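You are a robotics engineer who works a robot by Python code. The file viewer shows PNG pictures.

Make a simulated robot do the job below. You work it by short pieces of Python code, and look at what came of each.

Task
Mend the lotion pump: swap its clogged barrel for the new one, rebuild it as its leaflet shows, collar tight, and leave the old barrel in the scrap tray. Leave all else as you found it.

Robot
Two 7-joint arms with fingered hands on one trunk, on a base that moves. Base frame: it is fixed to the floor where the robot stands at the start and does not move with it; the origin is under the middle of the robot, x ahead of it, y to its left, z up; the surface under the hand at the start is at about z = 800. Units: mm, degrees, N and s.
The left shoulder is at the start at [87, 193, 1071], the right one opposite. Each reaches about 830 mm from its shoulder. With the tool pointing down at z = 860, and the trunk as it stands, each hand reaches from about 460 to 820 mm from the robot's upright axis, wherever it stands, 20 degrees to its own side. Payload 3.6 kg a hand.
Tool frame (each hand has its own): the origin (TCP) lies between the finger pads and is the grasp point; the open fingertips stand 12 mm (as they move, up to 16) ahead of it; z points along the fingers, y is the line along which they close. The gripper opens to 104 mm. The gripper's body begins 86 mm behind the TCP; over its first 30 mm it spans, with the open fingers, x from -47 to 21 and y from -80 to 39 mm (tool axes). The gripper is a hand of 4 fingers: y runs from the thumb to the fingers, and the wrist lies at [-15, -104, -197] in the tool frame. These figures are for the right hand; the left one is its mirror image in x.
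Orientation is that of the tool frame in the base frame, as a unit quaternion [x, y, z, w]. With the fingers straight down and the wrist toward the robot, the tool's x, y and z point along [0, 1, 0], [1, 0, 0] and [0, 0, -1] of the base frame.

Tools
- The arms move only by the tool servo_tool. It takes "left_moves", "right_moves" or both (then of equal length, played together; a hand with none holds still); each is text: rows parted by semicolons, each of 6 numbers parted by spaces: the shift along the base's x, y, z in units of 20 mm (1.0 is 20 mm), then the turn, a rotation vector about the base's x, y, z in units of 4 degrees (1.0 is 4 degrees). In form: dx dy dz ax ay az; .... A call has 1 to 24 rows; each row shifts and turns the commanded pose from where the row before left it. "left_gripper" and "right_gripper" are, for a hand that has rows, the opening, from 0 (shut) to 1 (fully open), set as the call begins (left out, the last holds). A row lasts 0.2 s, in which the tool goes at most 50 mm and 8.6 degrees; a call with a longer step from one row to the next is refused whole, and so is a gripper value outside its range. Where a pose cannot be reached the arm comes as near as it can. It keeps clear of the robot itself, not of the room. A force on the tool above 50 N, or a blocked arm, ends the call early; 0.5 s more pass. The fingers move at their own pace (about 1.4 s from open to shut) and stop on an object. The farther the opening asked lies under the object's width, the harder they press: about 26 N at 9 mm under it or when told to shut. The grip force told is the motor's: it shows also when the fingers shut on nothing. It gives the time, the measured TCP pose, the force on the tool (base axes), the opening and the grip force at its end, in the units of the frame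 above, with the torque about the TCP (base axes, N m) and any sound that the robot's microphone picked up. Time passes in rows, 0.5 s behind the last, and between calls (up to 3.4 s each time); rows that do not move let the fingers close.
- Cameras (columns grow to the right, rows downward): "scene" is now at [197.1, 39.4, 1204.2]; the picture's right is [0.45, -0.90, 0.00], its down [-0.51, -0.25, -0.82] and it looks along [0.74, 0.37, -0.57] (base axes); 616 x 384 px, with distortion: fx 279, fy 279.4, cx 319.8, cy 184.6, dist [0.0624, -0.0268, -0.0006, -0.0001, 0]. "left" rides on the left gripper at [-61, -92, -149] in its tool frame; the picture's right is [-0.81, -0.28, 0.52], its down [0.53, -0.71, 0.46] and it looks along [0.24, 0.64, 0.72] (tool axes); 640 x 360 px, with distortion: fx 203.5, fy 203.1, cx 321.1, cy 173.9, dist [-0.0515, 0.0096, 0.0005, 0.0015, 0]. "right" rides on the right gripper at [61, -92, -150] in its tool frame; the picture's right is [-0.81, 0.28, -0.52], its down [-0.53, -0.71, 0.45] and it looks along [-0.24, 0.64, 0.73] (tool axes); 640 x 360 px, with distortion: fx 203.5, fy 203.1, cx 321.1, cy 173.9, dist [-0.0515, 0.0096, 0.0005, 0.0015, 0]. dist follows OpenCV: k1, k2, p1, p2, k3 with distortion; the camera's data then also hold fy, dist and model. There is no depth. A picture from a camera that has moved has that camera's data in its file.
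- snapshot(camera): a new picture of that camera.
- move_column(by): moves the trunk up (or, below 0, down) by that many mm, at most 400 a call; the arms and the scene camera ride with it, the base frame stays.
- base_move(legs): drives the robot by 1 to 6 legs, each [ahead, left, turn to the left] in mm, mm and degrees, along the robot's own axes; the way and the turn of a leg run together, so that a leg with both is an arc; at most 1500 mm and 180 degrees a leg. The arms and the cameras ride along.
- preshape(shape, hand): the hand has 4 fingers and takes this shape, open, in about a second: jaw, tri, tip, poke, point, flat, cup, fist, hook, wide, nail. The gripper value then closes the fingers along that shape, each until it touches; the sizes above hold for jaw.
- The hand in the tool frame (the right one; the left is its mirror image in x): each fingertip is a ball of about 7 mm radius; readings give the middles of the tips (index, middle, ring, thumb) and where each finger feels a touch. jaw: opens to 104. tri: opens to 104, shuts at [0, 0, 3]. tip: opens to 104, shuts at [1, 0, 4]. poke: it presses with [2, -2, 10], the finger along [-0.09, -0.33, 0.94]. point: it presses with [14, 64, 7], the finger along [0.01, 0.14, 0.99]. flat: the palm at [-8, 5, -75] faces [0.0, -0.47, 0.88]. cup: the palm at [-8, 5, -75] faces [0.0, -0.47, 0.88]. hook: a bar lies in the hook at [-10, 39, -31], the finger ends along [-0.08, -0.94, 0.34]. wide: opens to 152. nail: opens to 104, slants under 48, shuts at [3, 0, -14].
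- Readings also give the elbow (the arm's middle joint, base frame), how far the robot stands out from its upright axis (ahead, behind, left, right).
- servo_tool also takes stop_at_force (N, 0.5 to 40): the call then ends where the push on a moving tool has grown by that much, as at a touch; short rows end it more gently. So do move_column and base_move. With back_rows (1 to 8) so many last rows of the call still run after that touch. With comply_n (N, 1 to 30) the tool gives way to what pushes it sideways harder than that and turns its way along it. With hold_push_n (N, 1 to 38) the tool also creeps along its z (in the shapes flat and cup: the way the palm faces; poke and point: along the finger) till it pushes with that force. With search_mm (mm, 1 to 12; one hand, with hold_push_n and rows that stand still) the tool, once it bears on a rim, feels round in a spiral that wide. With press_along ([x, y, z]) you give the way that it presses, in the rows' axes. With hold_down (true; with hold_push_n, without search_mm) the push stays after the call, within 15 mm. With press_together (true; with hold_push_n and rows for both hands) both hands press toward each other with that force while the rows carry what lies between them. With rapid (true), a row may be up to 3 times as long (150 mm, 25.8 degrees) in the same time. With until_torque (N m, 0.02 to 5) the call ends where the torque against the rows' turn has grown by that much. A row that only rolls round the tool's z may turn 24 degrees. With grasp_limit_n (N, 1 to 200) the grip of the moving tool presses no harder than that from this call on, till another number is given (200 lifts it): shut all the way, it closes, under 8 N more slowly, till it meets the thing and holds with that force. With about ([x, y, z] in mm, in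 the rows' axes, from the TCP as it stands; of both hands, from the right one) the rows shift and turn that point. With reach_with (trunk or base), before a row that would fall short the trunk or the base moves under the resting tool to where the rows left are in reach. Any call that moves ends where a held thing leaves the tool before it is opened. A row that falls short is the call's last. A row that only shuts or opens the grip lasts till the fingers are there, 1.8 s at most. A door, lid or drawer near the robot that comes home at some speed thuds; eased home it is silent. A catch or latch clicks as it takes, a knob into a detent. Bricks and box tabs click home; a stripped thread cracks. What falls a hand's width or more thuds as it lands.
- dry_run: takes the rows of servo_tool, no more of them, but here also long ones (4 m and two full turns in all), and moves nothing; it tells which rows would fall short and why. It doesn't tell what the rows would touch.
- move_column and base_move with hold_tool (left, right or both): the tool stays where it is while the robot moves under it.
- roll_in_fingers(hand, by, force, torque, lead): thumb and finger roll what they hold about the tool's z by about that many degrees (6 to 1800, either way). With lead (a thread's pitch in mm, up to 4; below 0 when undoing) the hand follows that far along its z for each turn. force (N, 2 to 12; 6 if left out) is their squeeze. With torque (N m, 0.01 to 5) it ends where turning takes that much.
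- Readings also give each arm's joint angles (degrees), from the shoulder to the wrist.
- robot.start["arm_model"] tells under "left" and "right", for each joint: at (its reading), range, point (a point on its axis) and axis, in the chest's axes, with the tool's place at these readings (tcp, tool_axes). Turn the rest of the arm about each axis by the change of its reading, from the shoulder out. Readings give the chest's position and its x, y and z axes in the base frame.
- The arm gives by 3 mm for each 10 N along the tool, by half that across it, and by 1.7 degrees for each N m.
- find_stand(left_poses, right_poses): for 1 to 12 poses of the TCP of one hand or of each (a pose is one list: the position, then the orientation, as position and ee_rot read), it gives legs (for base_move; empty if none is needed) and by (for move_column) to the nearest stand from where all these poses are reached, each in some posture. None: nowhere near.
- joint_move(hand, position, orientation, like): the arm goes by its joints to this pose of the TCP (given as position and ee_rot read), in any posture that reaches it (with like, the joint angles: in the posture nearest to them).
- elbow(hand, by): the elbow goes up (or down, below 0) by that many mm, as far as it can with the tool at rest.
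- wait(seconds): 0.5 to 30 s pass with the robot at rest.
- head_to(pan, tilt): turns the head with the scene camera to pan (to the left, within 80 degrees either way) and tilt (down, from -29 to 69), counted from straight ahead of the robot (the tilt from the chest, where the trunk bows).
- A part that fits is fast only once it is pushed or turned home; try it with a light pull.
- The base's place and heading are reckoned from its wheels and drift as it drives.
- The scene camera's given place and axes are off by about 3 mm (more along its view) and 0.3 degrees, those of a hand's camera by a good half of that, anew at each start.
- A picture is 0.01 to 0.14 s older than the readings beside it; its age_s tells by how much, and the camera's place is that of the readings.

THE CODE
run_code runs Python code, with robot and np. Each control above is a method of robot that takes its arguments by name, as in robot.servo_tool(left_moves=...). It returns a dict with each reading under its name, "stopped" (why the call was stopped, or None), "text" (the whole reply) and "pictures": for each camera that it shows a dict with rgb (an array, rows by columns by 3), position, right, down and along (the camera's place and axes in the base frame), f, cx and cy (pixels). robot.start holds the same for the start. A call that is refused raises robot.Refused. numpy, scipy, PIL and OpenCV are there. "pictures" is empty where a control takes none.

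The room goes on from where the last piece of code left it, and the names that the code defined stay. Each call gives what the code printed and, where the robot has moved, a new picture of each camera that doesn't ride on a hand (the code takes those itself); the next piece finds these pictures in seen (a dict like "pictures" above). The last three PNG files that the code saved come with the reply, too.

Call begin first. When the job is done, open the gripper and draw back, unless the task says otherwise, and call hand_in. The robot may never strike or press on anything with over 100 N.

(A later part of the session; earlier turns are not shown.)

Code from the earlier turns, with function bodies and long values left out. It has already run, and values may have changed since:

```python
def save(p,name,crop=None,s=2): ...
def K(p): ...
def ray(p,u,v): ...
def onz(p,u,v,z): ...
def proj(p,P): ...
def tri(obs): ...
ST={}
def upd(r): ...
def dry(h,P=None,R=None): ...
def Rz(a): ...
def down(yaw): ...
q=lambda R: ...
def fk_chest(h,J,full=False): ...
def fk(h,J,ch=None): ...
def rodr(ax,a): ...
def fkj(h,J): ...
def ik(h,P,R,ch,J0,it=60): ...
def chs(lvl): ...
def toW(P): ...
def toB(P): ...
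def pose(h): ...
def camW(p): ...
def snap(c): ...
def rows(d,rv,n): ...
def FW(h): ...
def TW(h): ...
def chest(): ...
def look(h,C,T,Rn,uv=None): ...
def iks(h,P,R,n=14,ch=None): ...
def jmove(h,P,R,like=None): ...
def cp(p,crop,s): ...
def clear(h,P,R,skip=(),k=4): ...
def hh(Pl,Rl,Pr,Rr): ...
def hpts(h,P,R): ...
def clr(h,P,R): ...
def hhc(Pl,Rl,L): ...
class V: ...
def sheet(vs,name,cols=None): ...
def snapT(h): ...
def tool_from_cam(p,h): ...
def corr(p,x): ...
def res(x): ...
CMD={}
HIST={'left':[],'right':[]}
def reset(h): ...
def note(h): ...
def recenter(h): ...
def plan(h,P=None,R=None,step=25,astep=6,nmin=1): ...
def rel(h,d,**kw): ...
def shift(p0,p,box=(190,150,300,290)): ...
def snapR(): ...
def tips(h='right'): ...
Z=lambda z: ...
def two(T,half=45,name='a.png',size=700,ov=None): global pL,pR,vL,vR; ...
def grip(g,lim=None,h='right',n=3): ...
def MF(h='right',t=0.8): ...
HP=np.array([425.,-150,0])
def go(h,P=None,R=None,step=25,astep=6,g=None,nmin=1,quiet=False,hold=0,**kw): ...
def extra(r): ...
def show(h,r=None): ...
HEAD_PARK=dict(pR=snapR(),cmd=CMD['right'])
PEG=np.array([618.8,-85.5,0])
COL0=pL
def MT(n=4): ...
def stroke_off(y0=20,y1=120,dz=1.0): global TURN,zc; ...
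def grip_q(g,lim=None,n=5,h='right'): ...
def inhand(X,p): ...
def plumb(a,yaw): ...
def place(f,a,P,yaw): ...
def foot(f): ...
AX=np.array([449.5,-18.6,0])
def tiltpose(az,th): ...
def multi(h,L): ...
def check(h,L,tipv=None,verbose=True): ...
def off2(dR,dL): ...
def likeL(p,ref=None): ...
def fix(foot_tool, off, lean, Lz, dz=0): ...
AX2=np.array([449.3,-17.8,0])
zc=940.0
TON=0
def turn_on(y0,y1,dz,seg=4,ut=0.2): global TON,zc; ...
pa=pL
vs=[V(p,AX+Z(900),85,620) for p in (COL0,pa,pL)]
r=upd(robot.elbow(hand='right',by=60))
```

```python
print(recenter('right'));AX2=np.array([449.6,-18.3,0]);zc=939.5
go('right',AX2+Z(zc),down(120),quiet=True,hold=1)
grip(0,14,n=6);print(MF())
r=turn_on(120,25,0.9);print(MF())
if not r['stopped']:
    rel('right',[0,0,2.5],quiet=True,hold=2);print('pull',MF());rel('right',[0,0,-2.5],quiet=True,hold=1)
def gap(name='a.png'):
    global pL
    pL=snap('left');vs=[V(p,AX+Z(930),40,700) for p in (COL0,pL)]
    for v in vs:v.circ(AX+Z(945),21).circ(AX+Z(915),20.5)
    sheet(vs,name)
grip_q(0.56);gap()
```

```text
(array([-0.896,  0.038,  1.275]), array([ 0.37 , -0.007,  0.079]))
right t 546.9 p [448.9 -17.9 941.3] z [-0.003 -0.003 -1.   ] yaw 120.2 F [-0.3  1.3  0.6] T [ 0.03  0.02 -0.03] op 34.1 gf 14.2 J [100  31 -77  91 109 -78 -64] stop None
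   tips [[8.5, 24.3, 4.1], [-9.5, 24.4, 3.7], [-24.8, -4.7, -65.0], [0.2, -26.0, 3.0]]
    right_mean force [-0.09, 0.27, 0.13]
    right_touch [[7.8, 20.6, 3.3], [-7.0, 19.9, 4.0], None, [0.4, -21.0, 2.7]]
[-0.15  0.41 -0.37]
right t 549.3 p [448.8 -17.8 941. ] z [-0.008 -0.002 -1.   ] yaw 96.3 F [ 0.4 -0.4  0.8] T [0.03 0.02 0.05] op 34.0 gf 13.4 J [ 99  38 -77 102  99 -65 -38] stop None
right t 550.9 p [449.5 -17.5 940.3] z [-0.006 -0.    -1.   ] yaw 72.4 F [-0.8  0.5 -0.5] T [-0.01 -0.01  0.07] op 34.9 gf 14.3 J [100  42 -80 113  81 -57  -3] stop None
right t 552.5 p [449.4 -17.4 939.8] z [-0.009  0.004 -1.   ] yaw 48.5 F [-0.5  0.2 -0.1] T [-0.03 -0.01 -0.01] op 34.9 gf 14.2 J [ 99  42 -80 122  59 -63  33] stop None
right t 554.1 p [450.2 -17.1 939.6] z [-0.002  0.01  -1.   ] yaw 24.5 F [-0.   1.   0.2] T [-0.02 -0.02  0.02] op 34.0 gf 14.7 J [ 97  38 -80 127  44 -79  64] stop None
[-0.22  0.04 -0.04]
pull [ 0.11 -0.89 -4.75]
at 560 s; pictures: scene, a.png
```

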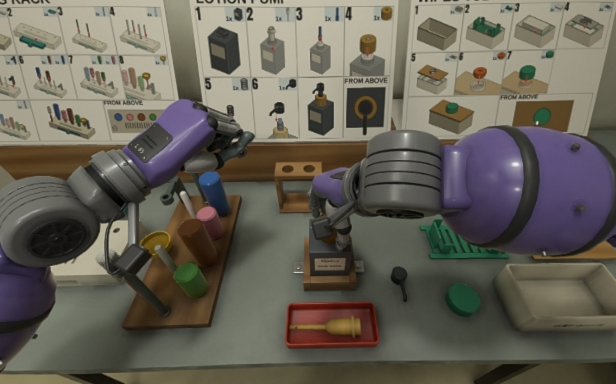

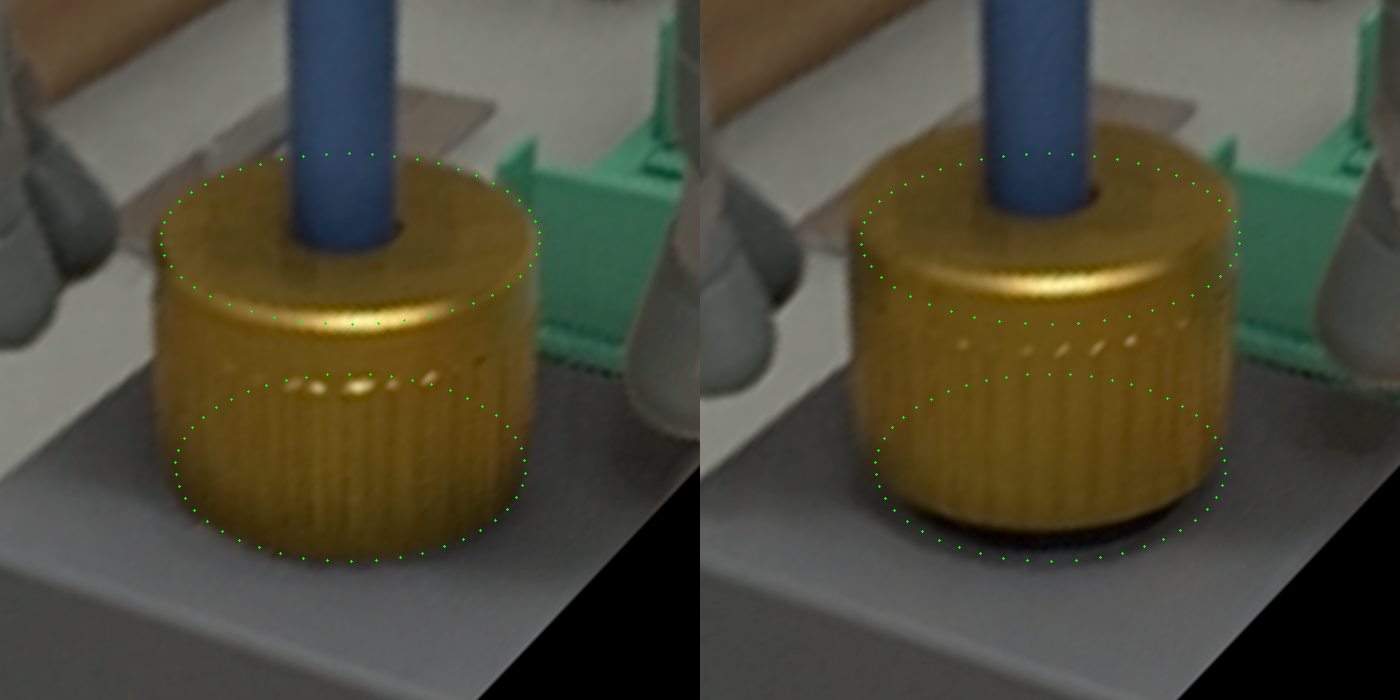

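```python
def stroke_on(y0=120,y1=25,dz=0.8,ut=0.2):
    grip_q(0.56,n=2)
    go('right',AX2+Z(zc),down(y0),astep=8,quiet=True,hold=1)
    grip_q(0,14,n=6)
    r=turn_on(y0,y1,dz,seg=2,ut=ut);print('TON',TON,MF())
    return r
for i in range(4):
    r=stroke_on()
    if r['stopped']:break
if not r['stopped']:grip_q(0.56)
gap()
```

```text
right t 569.0 p [448.1 -16.6 939.6] z [-0.006  0.002 -1.   ] yaw 72.3 F [-1.5  0.   0.7] T [-0.01 -0.01  0.05] op 34.3 gf 13.8 J [102  42 -83 114  82 -55  -3] stop None
right t 572.0 p [449.1 -17.5 939. ] z [-0.001  0.003 -1.   ] yaw 24.7 F [-0.1  1.9  0.1] T [ 0.06 -0.05  0.02] op 33.1 gf 13.8 J [100  38 -83 127  44 -78  65] stop None
TON 290 [ 0.17  2.46 -0.07]
right t 582.4 p [448.8 -17.2 938.8] z [-0.008  0.004 -1.   ] yaw 72.8 F [1.5 0.6 0.3] T [ 0.02 -0.02  0.05] op 35.1 gf 14.4 J [106  43 -87 114  83 -52  -3] stop None
right t 585.4 p [450.2 -17.9 939.2] z [-0.003  0.008 -1.   ] yaw 24.7 F [ 0.6  0.7 -0.7] T [ 0.01 -0.06  0.05] op 35.1 gf 13.7 J [103  38 -87 126  45 -76  67] stop None
TON 385 [-0.56 -0.04  0.13]
right t 596.1 p [449.9 -17.7 940.1] z [-0.006 -0.    -1.   ] yaw 72.3 F [0.7 0.  0.5] T [0.01 0.01 0.01] op 34.8 gf 13.9 J [109  43 -90 114  84 -50  -2] stop None
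right t 598.9 p [450.3 -17.7 939.5] z [-0.     0.004 -1.   ] yaw 24.6 F [-0.2 -0.7  1. ] T [ 0.02 -0.02  0.05] op 33.6 gf 13.7 J [105  38 -89 126  46 -74  68] stop None
TON 480 [ 0.99 -0.92  0.27]
right t 609.8 p [449.1 -17.  938.7] z [-0.006 -0.    -1.   ] yaw 72.8 F [-0.5  1.1  0.1] T [-0.02 -0.02  0.  ] op 35.5 gf 14.4 J [111  42 -94 113  85 -48  -2] stop None
right t 612.6 p [450.  -17.8 938.7] z [-0.003  0.008 -1.   ] yaw 25.1 F [-1.9  0.3 -0.1] T [0.02 0.01 0.05] op 35.6 gf 13.9 J [107  38 -92 126  46 -72  69] stop None
TON 575 [-2.1   0.17 -0.03]
at 616 s; pictures: scene, a.png
```

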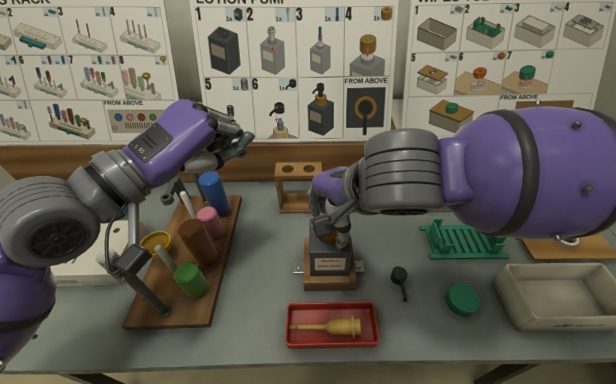

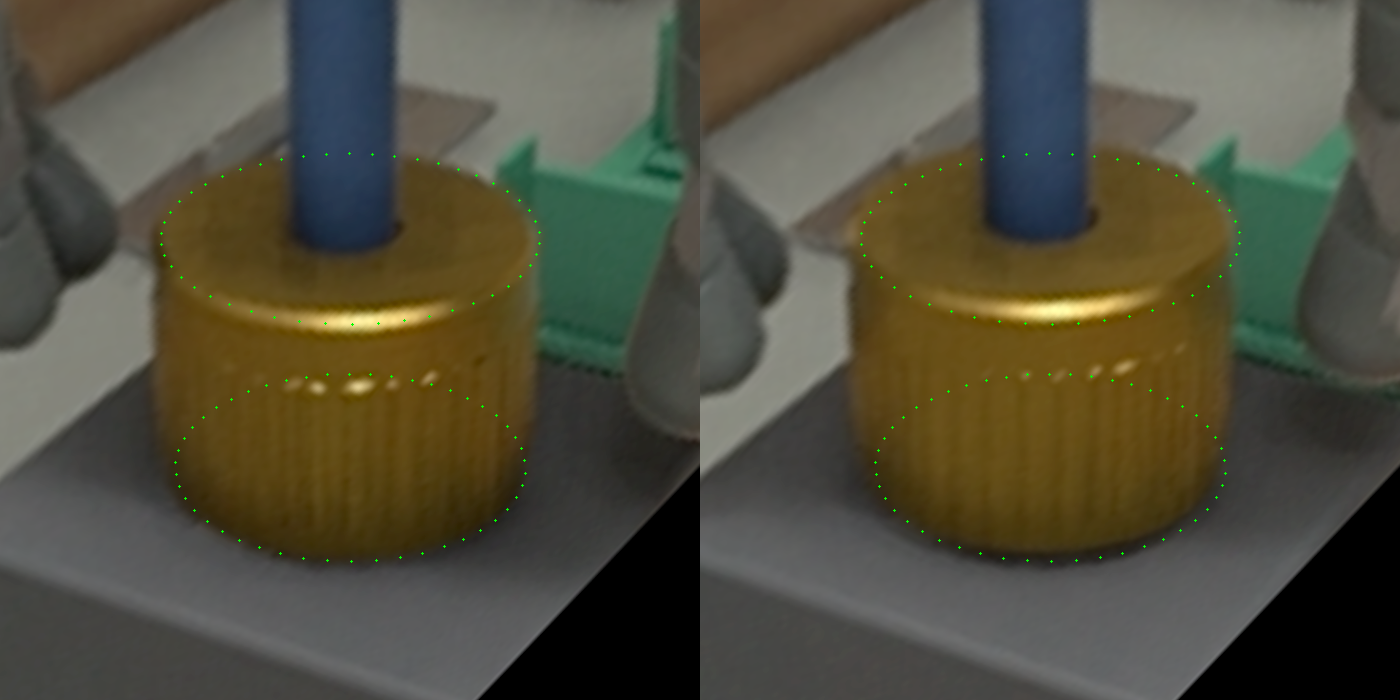

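```python
r=stroke_on()
if not r['stopped']:
    grip_q(0.56,n=2)
    go('right',AX2+Z(zc),down(120),astep=8,quiet=True,hold=1)
    grip_q(0,200,n=6);print(MF())
    y=120
    while y>24:
        y-=6
        r=go('right',AX2+Z(zc-(120-y)/120),down(y),astep=2,quiet=True,hold=1,until_torque=0.2)
        T_=TW('right');print(y,T_.round(2),FW('right').round(1),r['stopped']);extra(r)
        if r['stopped'] or T_[2]>0.18:break
show('right');gap()
```

```text
right t 624.4 p [451.4 -16.7 939.1] z [-0.006  0.002 -1.   ] yaw 72.4 F [-2.5  0.4  0.1] T [ 0.   -0.04  0.05] op 34.3 gf 13.3 J [114  42 -97 113  86 -46  -2] stop None
right t 627.1 p [451.1 -17.  939.3] z [-0.004  0.006 -1.   ] yaw 25.1 F [1.7 0.7 0.9] T [ 0.01 -0.03  0.04] op 34.4 gf 14.0 J [110  38 -95 126  46 -71  71] stop None
TON 670 [ 2.07  0.79 -0.05]
[0.92 0.53 0.23]
114 [0.03 0.01 0.06] [0.1 1.5 0.4] None
108 [0.02 0.02 0.01] [ 1.8  1.3 -0.1] None
102 [-0.04 -0.03  0.02] [ 2.2 -1.4 -0.3] None
96 [0.01 0.01 0.07] [ 2.2  0.7 -0.1] None
90 [-0.03 -0.02  0.  ] [ 1.3 -1.   0.5] None
84 [-0.03 -0.01  0.01] [ 2.  -0.6  0.2] None
78 [-0.01 -0.01  0.05] [ 2.5 -0.8 -0.1] None
72 [ 0.01 -0.05  0.12] [ 1.7 -0.7  0.1] None
66 [ 0.02 -0.    0.2 ] [ 1.1 -0.9 -0.6] None
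right t 645.4 p [449.9 -18.7 939.3] z [-0.006  0.    -1.   ] yaw 66.2 F [ 1.1 -0.9 -0.6] T [ 0.02 -0.    0.2 ] op 30.6 gf 26.5 J [ 117   42 -101  116   80  -44   10] stop None
at 645 s; pictures: scene, a.png
```

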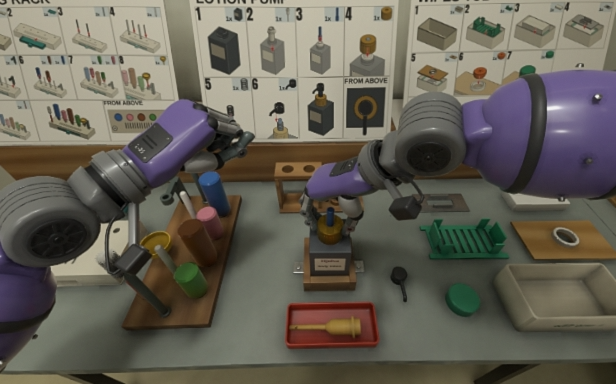

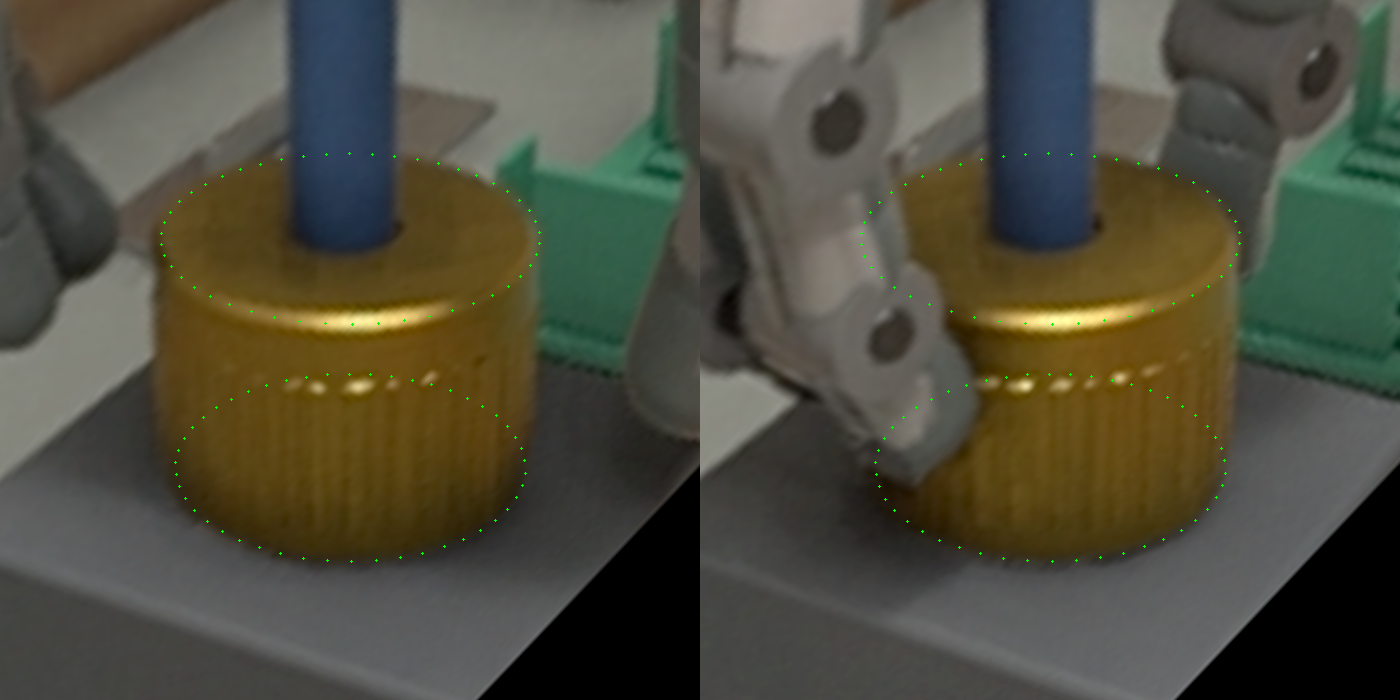

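```python
while y>35:
    y-=3
    r=go('right',None,down(y),astep=1.5,quiet=True,hold=1,until_torque=0.25)
    T_=MT(3);print(y,T_,FW('right').round(1),r['stopped'],ST['right_fingertips'][0],ST['right_fingertips'][3]);extra(r)
    if r['stopped'] or T_[2]>0.40:break
show('right');gap()
```

```text
63 [ 0.011 -0.01   0.237] [ 0.4 -0.6 -0.7] None [7.5, 24.1, 3.9] [-0.2, -26.3, 3.3]
60 [ 0.019 -0.015  0.23 ] [ 0.5 -0.9 -0.3] None [7.5, 24.1, 3.9] [-1.2, -26.0, 3.2]
57 [0.019 0.028 0.243] [-1.5 -1.4 -0.5] None [7.9, 24.0, 4.4] [-2.8, -27.3, 3.1]
54 [ 0.033 -0.013  0.257] [ 1.2  2.  -0.1] None [7.9, 24.0, 4.4] [-1.6, -26.1, 2.9]
51 [-0.019 -0.006  0.267] [-0.8  1.1 -0.3] None [7.9, 24.0, 4.4] [-1.6, -26.1, 2.9]
48 [ 0.025 -0.012  0.283] [ 0.4 -0.4  0.5] None [7.9, 24.0, 4.4] [0.2, -25.7, 3.0]
45 [ 0.023 -0.006  0.297] [ 0.2 -0.  -0.7] None [7.9, 24.0, 4.4] [0.2, -25.7, 3.0]
42 [ 0.054 -0.045  0.363] [-0.4  1.   0.5] None [7.9, 24.0, 4.4] [-2.2, -26.0, 3.0]
39 [ 0.038 -0.019  0.54 ] [-2.2  2.8 -1.4] None [8.6, 23.5, 4.2] [-0.8, -25.6, 2.2]
right t 665.8 p [448.6 -17.6 939.8] z [-0.003  0.003 -1.   ] yaw 39.9 F [-2.2  2.8 -1.4] T [ 0.03 -0.02  0.58] op 29.5 gf 25.4 J [114  41 -98 124  54 -58  54] stop None
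at 666 s; pictures: scene, a.png
```

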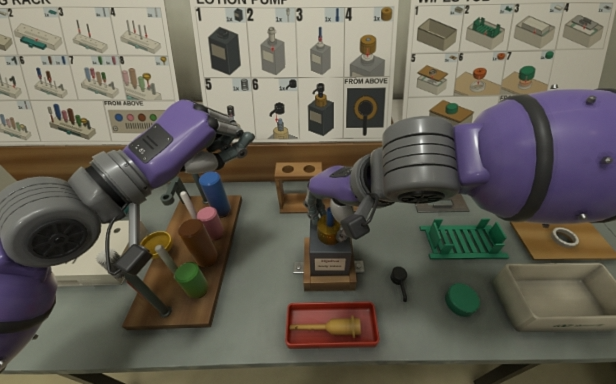

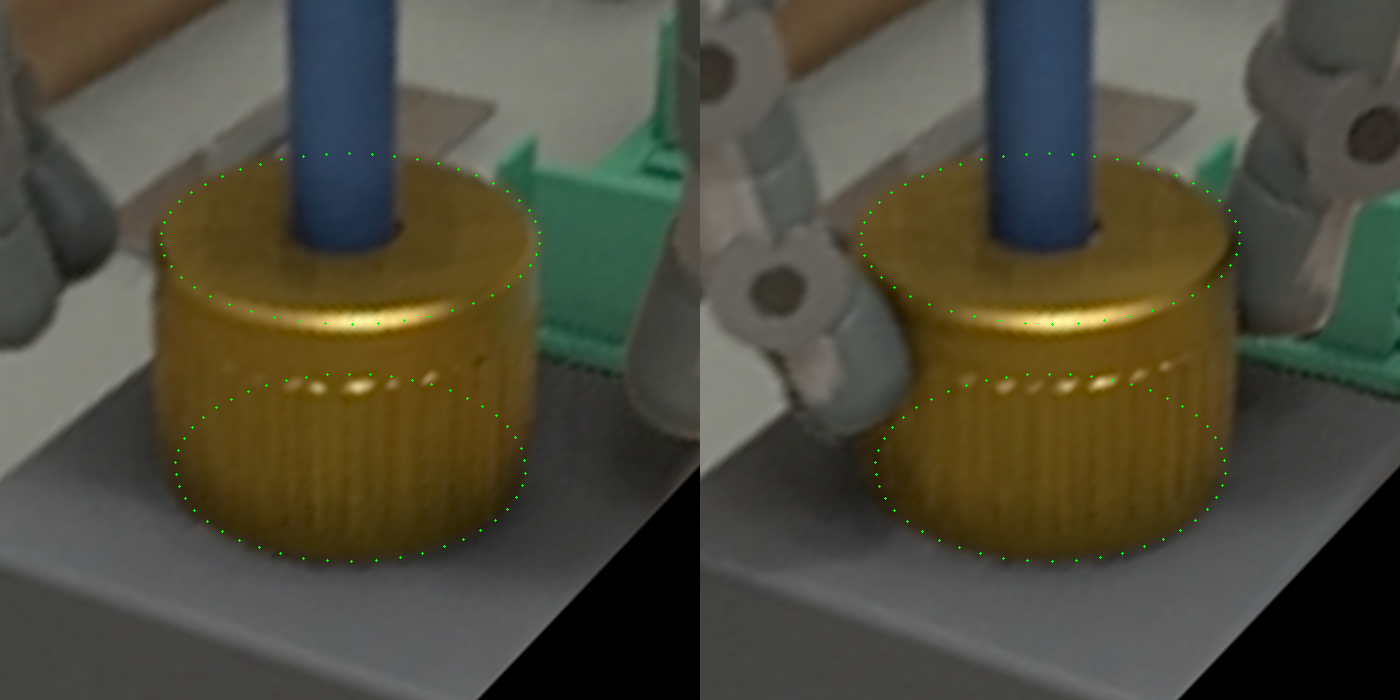

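```python
go('right',None,down(43),astep=1.5,hold=1)
grip_q(0.58)
go('right',AX+Z(1010),step=10,hold=1,quiet=True)
gap('b.png')
HIST['right']=HIST['right'][-1:]
go('right',[560,-80,1000],down(70),g=0.3,quiet=True)
go('right',PEG+Z(900),down(80),step=20,quiet=True)
go('right',PEG+[0.8,0.8,858],step=10,hold=2)
two(PEG+Z(820),30,ov=lambda v:v.circ(PEG+Z(830),8.5).circ(PEG+Z(806),8.5))
```

```text
right t 666.9 p [449.3 -17.2 939.5] z [-0.005  0.005 -1.   ] yaw 43.5 F [-2.6  2.4 -0.2] T [0.03 0.02 0.38] op 29.7 gf 25.2 J [ 115   42 -100  124   56  -54   50] stop None
    cmd [449.6 -18.3 934.2] err [-0.3  1.1  5.3] [0.31 0.28 0.49]
right t 676.6 p [620.9 -84.4 862.1] z [-0.002  0.002 -1.   ] yaw 80.0 F [ 0.7 -0.3 -0.4] T [-0.02 -0.01  0.  ] op 30.2 gf 0.1 J [101  24 -86  51 114 -60 -65] stop None
    cmd [619.6 -84.7 858. ] err [1.3 0.3 4.1] [0.11 0.12 0.05]
at 677 s; pictures: scene, b.png, a.png
```

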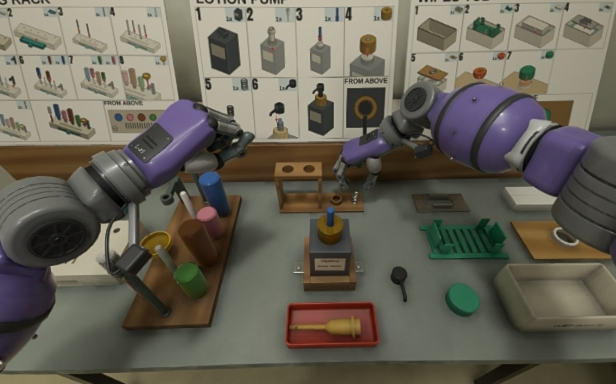

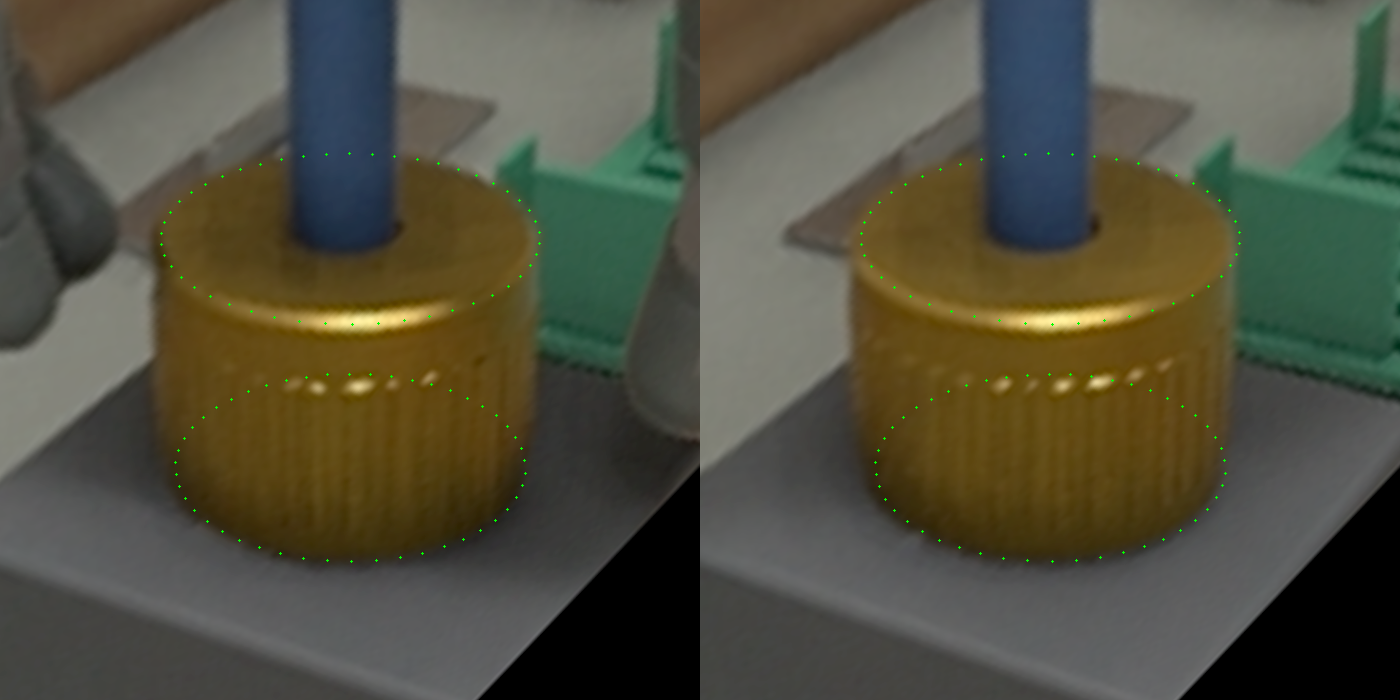

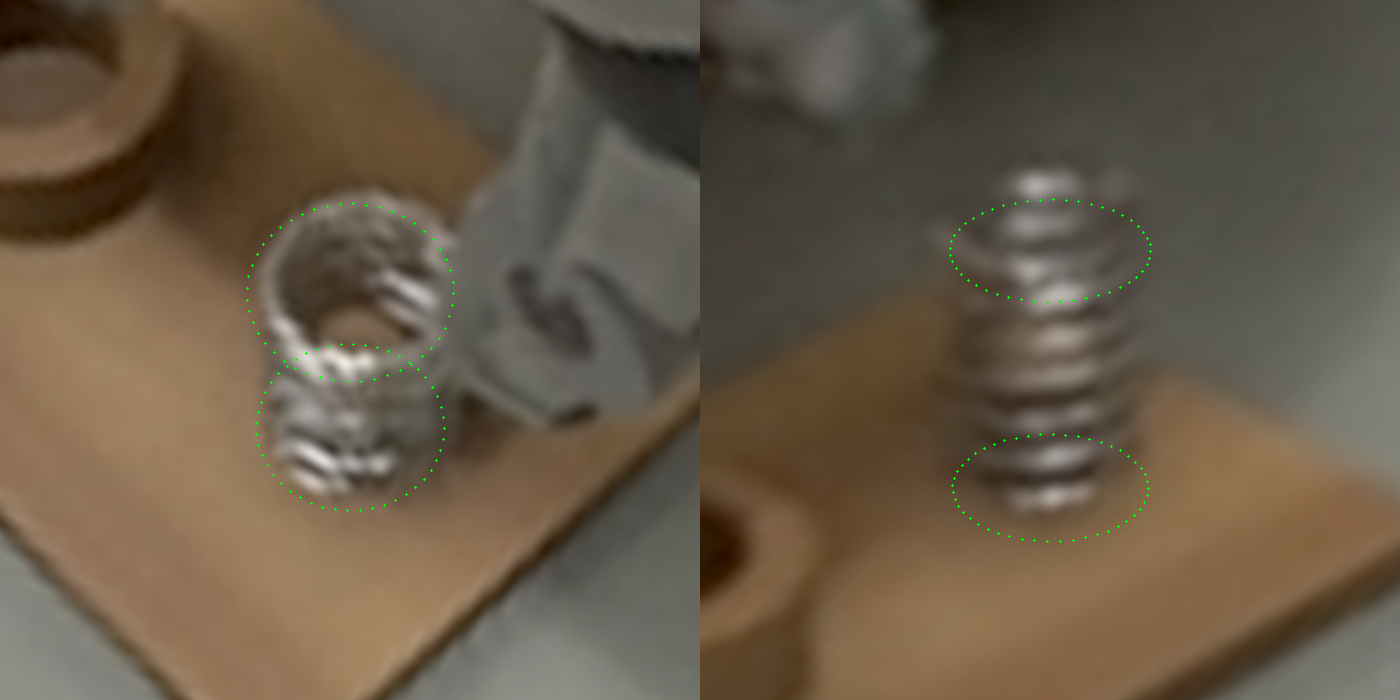

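```python
print([x[0].round(1) for x in HIST['right']]);print(recenter('right'))
go('right',[620.0,-85.4,827],step=4,stop_at_force=3,hold=1)
grip(0,4,n=8);print(MF())
rel('right',[0,0,25],step=3,hold=1);print(ST.get('right_touch'))
two(PEG+Z(835),30)
```

```text
[array([-0.3,  0.6,  4.9]), array([-0.4,  0.8,  2.9]), array([-0.8,  1.5,  5.1]), array([1.3, 0.3, 4.1])]
(array([-0.018,  0.797,  4.25 ]), array([ 0.186,  0.302, -0.07 ]))
right t 678.9 p [621.3 -84.4 828.1] z [-0.002  0.002 -1.   ] yaw 80.0 F [0.3 0.2 0.2] T [ 0.02  0.02 -0.03] op 30.2 gf 0.1 J [ 98  21 -84  45 114 -60 -69] stop None
    cmd [620.  -85.4 827. ] err [1.3 1.  1.1] [-0.08 -0.18  0.12]
right t 681.2 p [621.3 -84.9 828.1] z [-0.002  0.002 -1.   ] yaw 80.0 F [-1.  -0.5  0.5] T [ 0.03 -0.01  0.  ] op 8.8 gf 4.2 J [ 98  21 -84  45 114 -59 -69] stop None
   tips [[9.5, 13.1, 4.0], [-9.2, 12.0, 3.6], [-24.6, -6.2, -62.7], [0.3, -12.7, 3.3]]
    right_mean force [-0.1, -0.27, 0.04]
    right_touch [[5.5, 8.9, 3.7], [-4.8, 7.6, 4.2], None, [-0.4, -7.1, 2.9]]
[-0.41 -0.35 -0.07]
right t 684.1 p [619.9 -86.4 853.4] z [-0.002  0.002 -1.   ] yaw 80.0 F [-0.9 -0.3  0.2] T [ 0.01  0.03 -0.01] op 8.9 gf 3.6 J [100  23 -84  50 113 -60 -66] stop None
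    cmd [620.  -85.4 852. ] err [-0.1 -1.   1.4] [-0.08 -0.18  0.12]
[[6.4, 7.2, 4.4], [-5.6, 6.5, 4.3], None, [-0.1, -7.3, 3.0]]
at 684 s; pictures: scene, a.png
```

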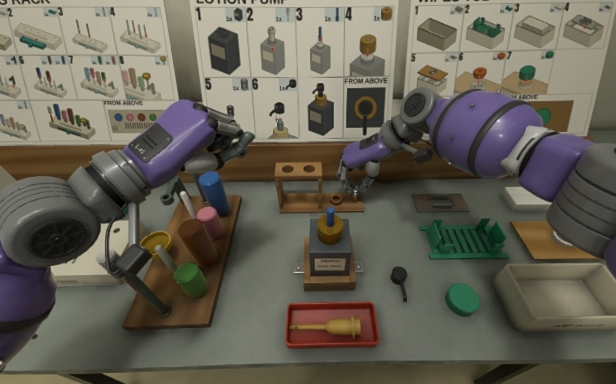

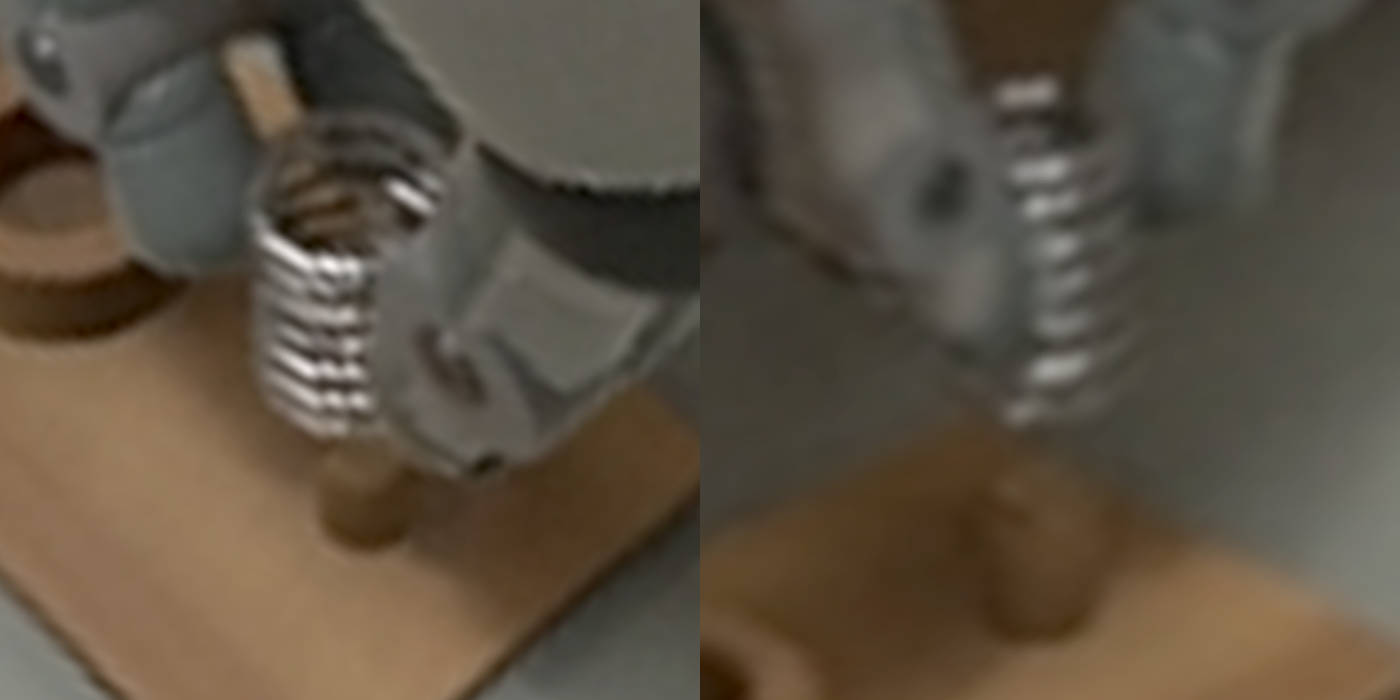

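```python
go('right',[600,-85,1012],step=20,quiet=True)
go('right',AX+Z(1015),down(55),step=15,astep=4,quiet=True)
go('right',AX+Z(1005),step=4,hold=2)
two(AX+Z(985),28)
```

```text
right t 690.1 p [ 450.8  -19.1 1006.7] z [-0.001 -0.004 -1.   ] yaw 55.3 F [-0.3 -0.4 -1.1] T [0.01 0.   0.03] op 10.1 gf 4.2 J [125  43 -97 121  78 -52  28] stop None
    cmd [ 449.5  -18.6 1005. ] err [ 1.3 -0.5  1.7] [-0.23  0.03  0.31]
at 690 s; pictures: scene, a.png
```

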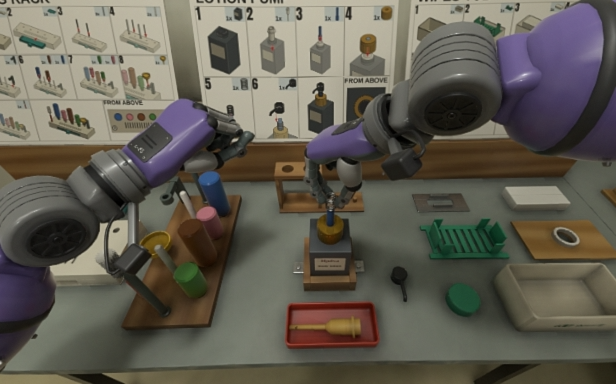

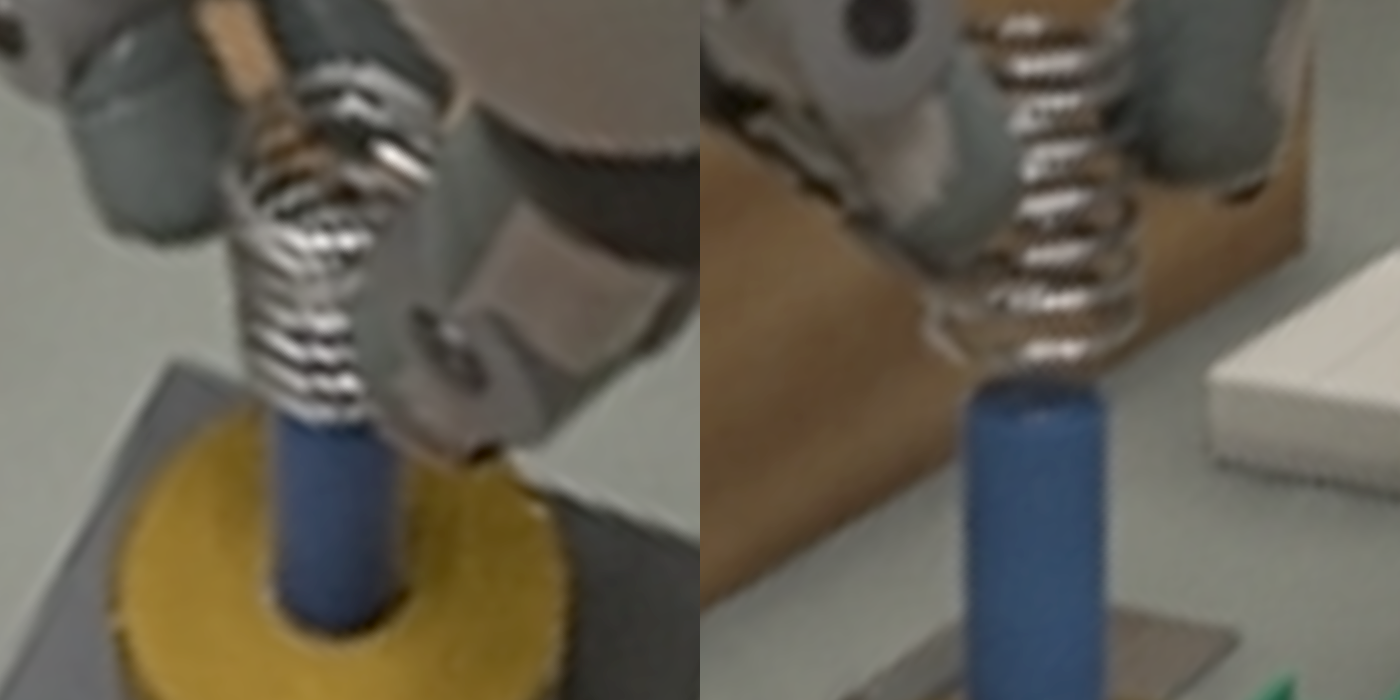

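```python
o=off2(3,-3)
rel('right',-o+Z(-1.5),quiet=True)
go('right',CMD['right'][0]*[1,1,0]+Z(988),step=1,stop_at_force=2,hold=1);print(MF())
two(AX+Z(975),30,name='b.png')
if not ST['stopped']:
    go('right',CMD['right'][0]*[1,1,0]+Z(962),step=1.3,stop_at_force=2,hold=1);print(MF())
two(AX+Z(962),30)
```

```text
right t 694.2 p [450.6 -17.3 989.6] z [-0.001 -0.006 -1.   ] yaw 55.2 F [ 0.3 -0.6  0.3] T [0.01 0.   0.01] op 9.9 gf 3.9 J [123  43 -98 121  75 -51  29] stop None
    cmd [449.2 -18.5 988. ] err [1.4 1.2 1.6] [-0.34  0.05  0.15]
[-0.11  0.07 -0.11]
right t 699.3 p [447.8 -19.4 967.8] z [-0.003 -0.004 -1.   ] yaw 55.3 F [-0.4 -0.4  0.4] T [ 0.04 -0.05 -0.02] op 8.5 gf 4.1 J [120  43 -99 121  71 -50  30] stop stopped in row 19 (right hand): the force on the tool changed by as much as was asked; the commanded pose now lies on the row's line, as far along as the tool got
    cmd [449.2 -18.5 967.8] err [-1.3 -0.9  0. ] [-0.21  0.15  0.26]
[0.03 0.41 0.63]
at 700 s; pictures: scene, b.png, a.png
```

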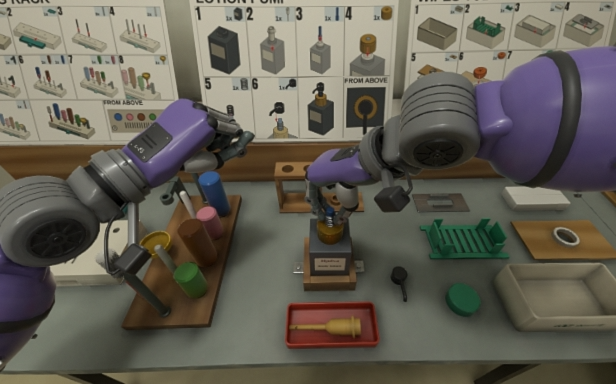

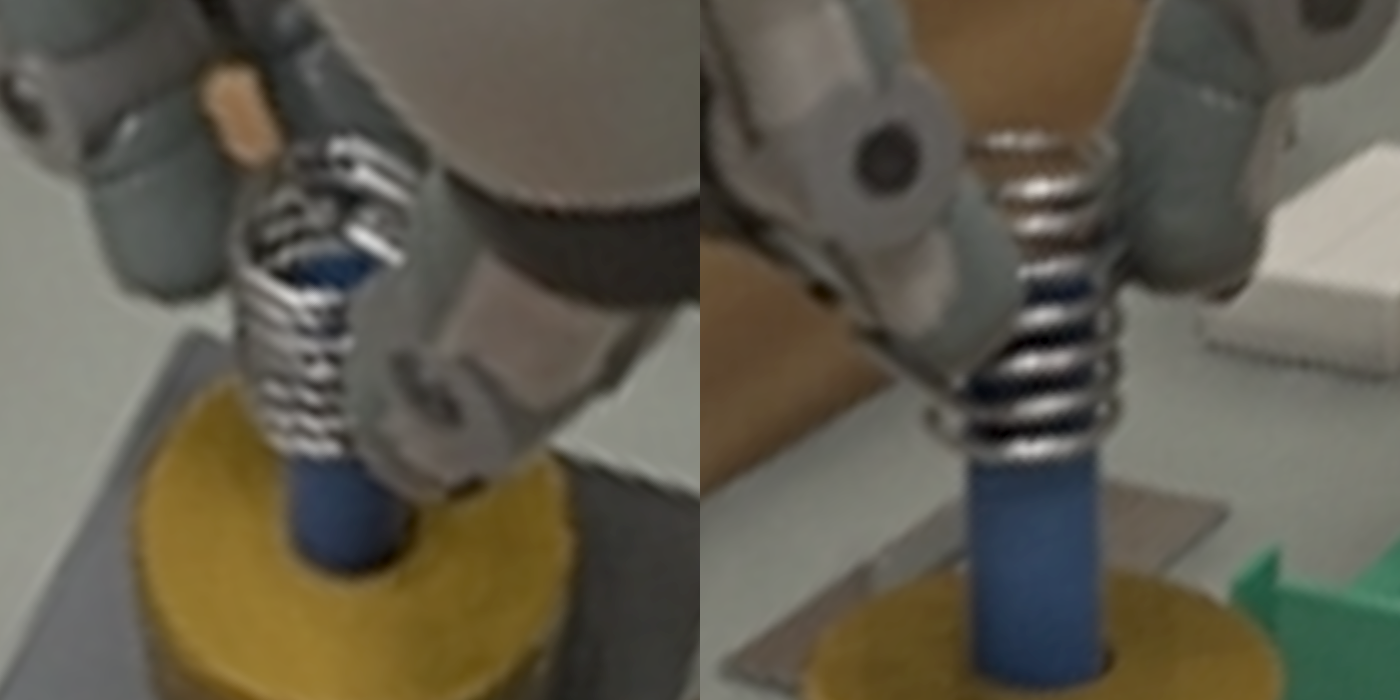

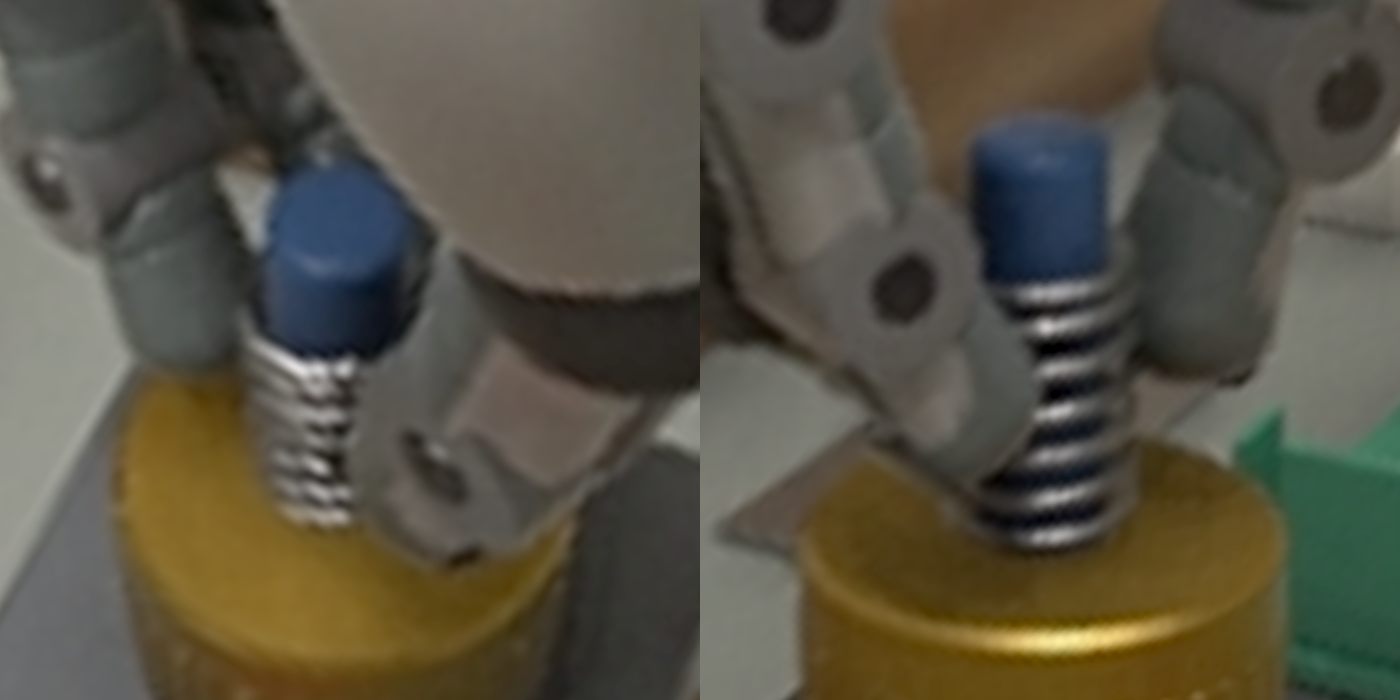

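```python
grip_q(0.36)
go('right',AX+Z(1012),step=6,hold=1,quiet=True)
two(AX+Z(962),35,name='b.png')
go('right',HP+Z(1012),down(90),g=0.44,quiet=True)
go('right',HP+Z(852),step=20,hold=2)
p=snapR();v=V(p,HP+Z(815),55,800).circ(HP+Z(822),13.5);sheet([v,V(HEAD_PARK['pR'],HP+Z(815),55,800).circ(HP+Z(822),13.5)],'a.png')
print([x[0].round(1) for x in HIST['right'][-5:]])
```

```text
right t 708.3 p [ 425.  -149.5  850.3] z [-0.002 -0.    -1.   ] yaw 90.1 F [0.1 0.3 0.4] T [-0.03 -0.02 -0.01] op 43.5 gf 0.1 J [102  59 -97 107 108 -48 -56] stop None
    cmd [ 425. -150.  852.] err [ 0.   0.5 -1.7] [-0.02  0.11  0.14]
[array([1.4, 1.2, 1.6]), array([-1.3, -0.9,  0. ]), array([ 0. ,  1.1, -2.8]), array([ 0.3, -1.7,  0.8]), array([ 0. ,  0.5, -1.7])]
at 708 s; pictures: scene, b.png, a.png
```

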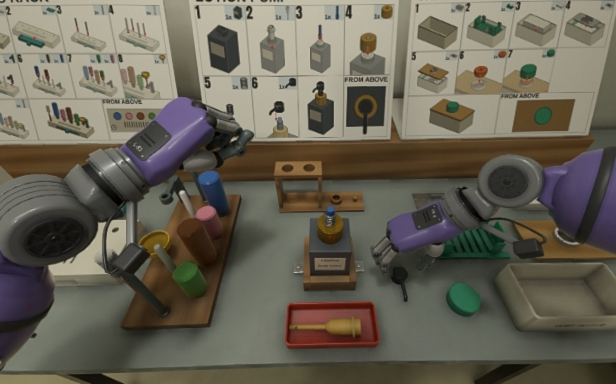

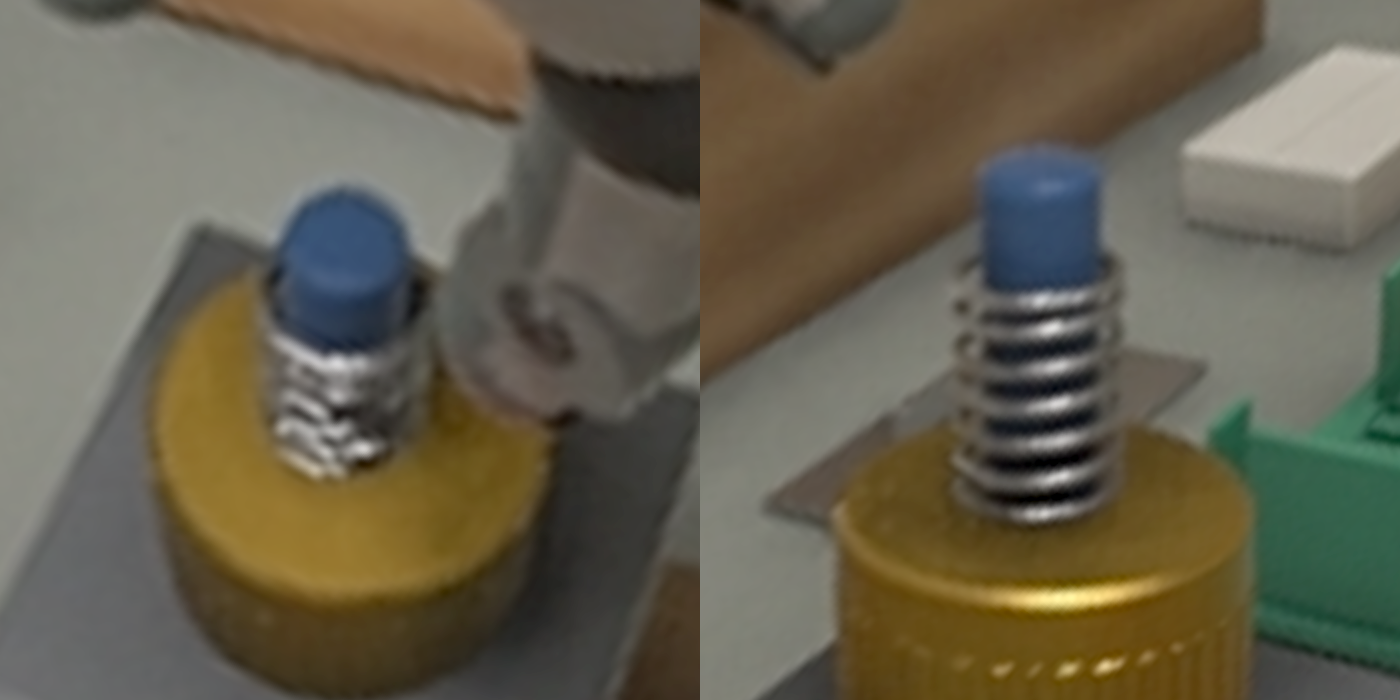

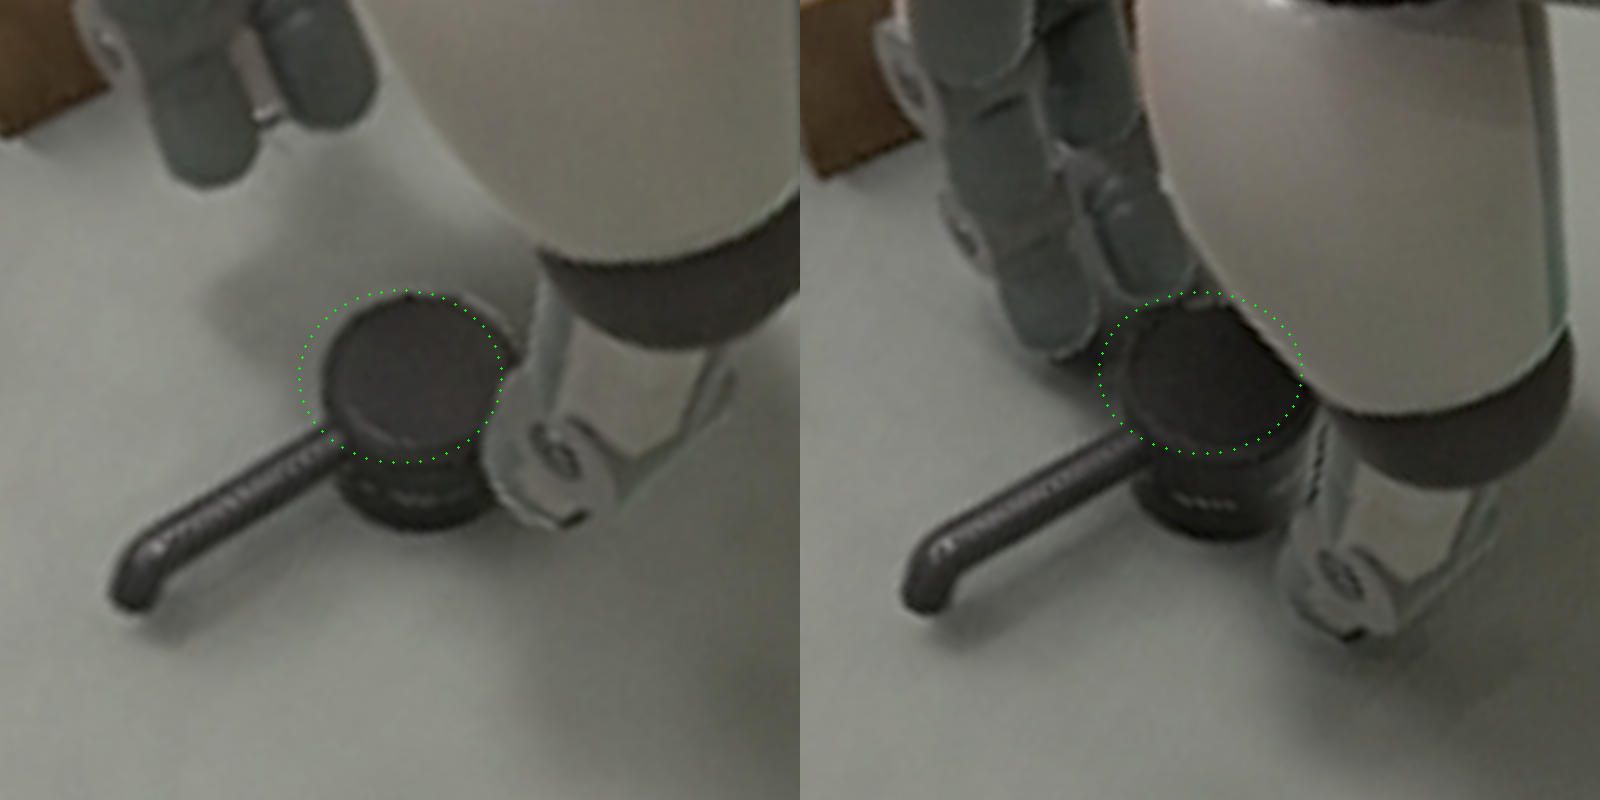

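```python
c0=v.onz(423,380,822);s0=v.onz(150,555,814.5);print(c0,s0,np.degrees(np.arctan2(*(s0-c0)[1::-1])))
go('right',[c0[0],c0[1],817],step=5,stop_at_force=3,hold=1)
grip(0,16,n=8);print(MF())
rel('right',[0,0,20],step=4,quiet=True)
go('right',HP+Z(1018),step=20,quiet=True)
go('right',AX+Z(1018),step=15,quiet=True)
go('right',AX+Z(1002),step=4,hold=2)
two(AX+Z(988),32)
sheet([V(pR,AX+Z(990)+[-20,0,0],55,700),V(pL,AX+Z(990)+[-20,0,0],55,700)],'b.png')
```

```text
[ 426.975 -152.564  822.   ] [ 385.073 -151.182  814.5  ] 178.11064271402145
right t 710.3 p [ 425.5 -152.3  817.4] z [-0.002 -0.    -1.   ] yaw 90.1 F [ 0.  -0.6  0.2] T [0.   0.   0.01] op 43.5 gf 0.1 J [ 98  57 -99 103 108 -45 -60] stop None
    cmd [ 427.  -152.6  817. ] err [-1.5  0.3  0.4] [-0.02  0.11  0.14]
right t 712.7 p [ 425.4 -152.3  817.9] z [-0.002 -0.    -1.   ] yaw 90.1 F [ 0.3 -0.3  0.4] T [-0.01 -0.03 -0.02] op 17.3 gf 10.6 J [ 98  57 -99 103 108 -45 -60] stop None
   tips [[10.1, 14.7, 4.1], [-8.7, 16.6, 4.1], [-25.0, -6.1, -64.6], [-0.2, -19.1, 3.2]]
    right_mean force [0.07, -0.03, 0.42]
    right_touch [[6.8, 10.3, 4.8], [-7.2, 13.4, 5.0], None, [-1.0, -13.8, 3.8]]
[0.03 0.33 0.64]
right t 721.0 p [448.4 -19.6 999.6] z [-0.   -0.01 -1.  ] yaw 90.0 F [ 0.6  0.7 -0.8] T [-0.02  0.    0.  ] op 18.3 gf 11.1 J [118  40 -92 107 108 -56 -29] stop None
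    cmd [ 449.5  -18.6 1002. ] err [-1.1 -1.  -2.4] [-0.58  0.02  0.03]
at 721 s; pictures: scene, a.png, b.png
```

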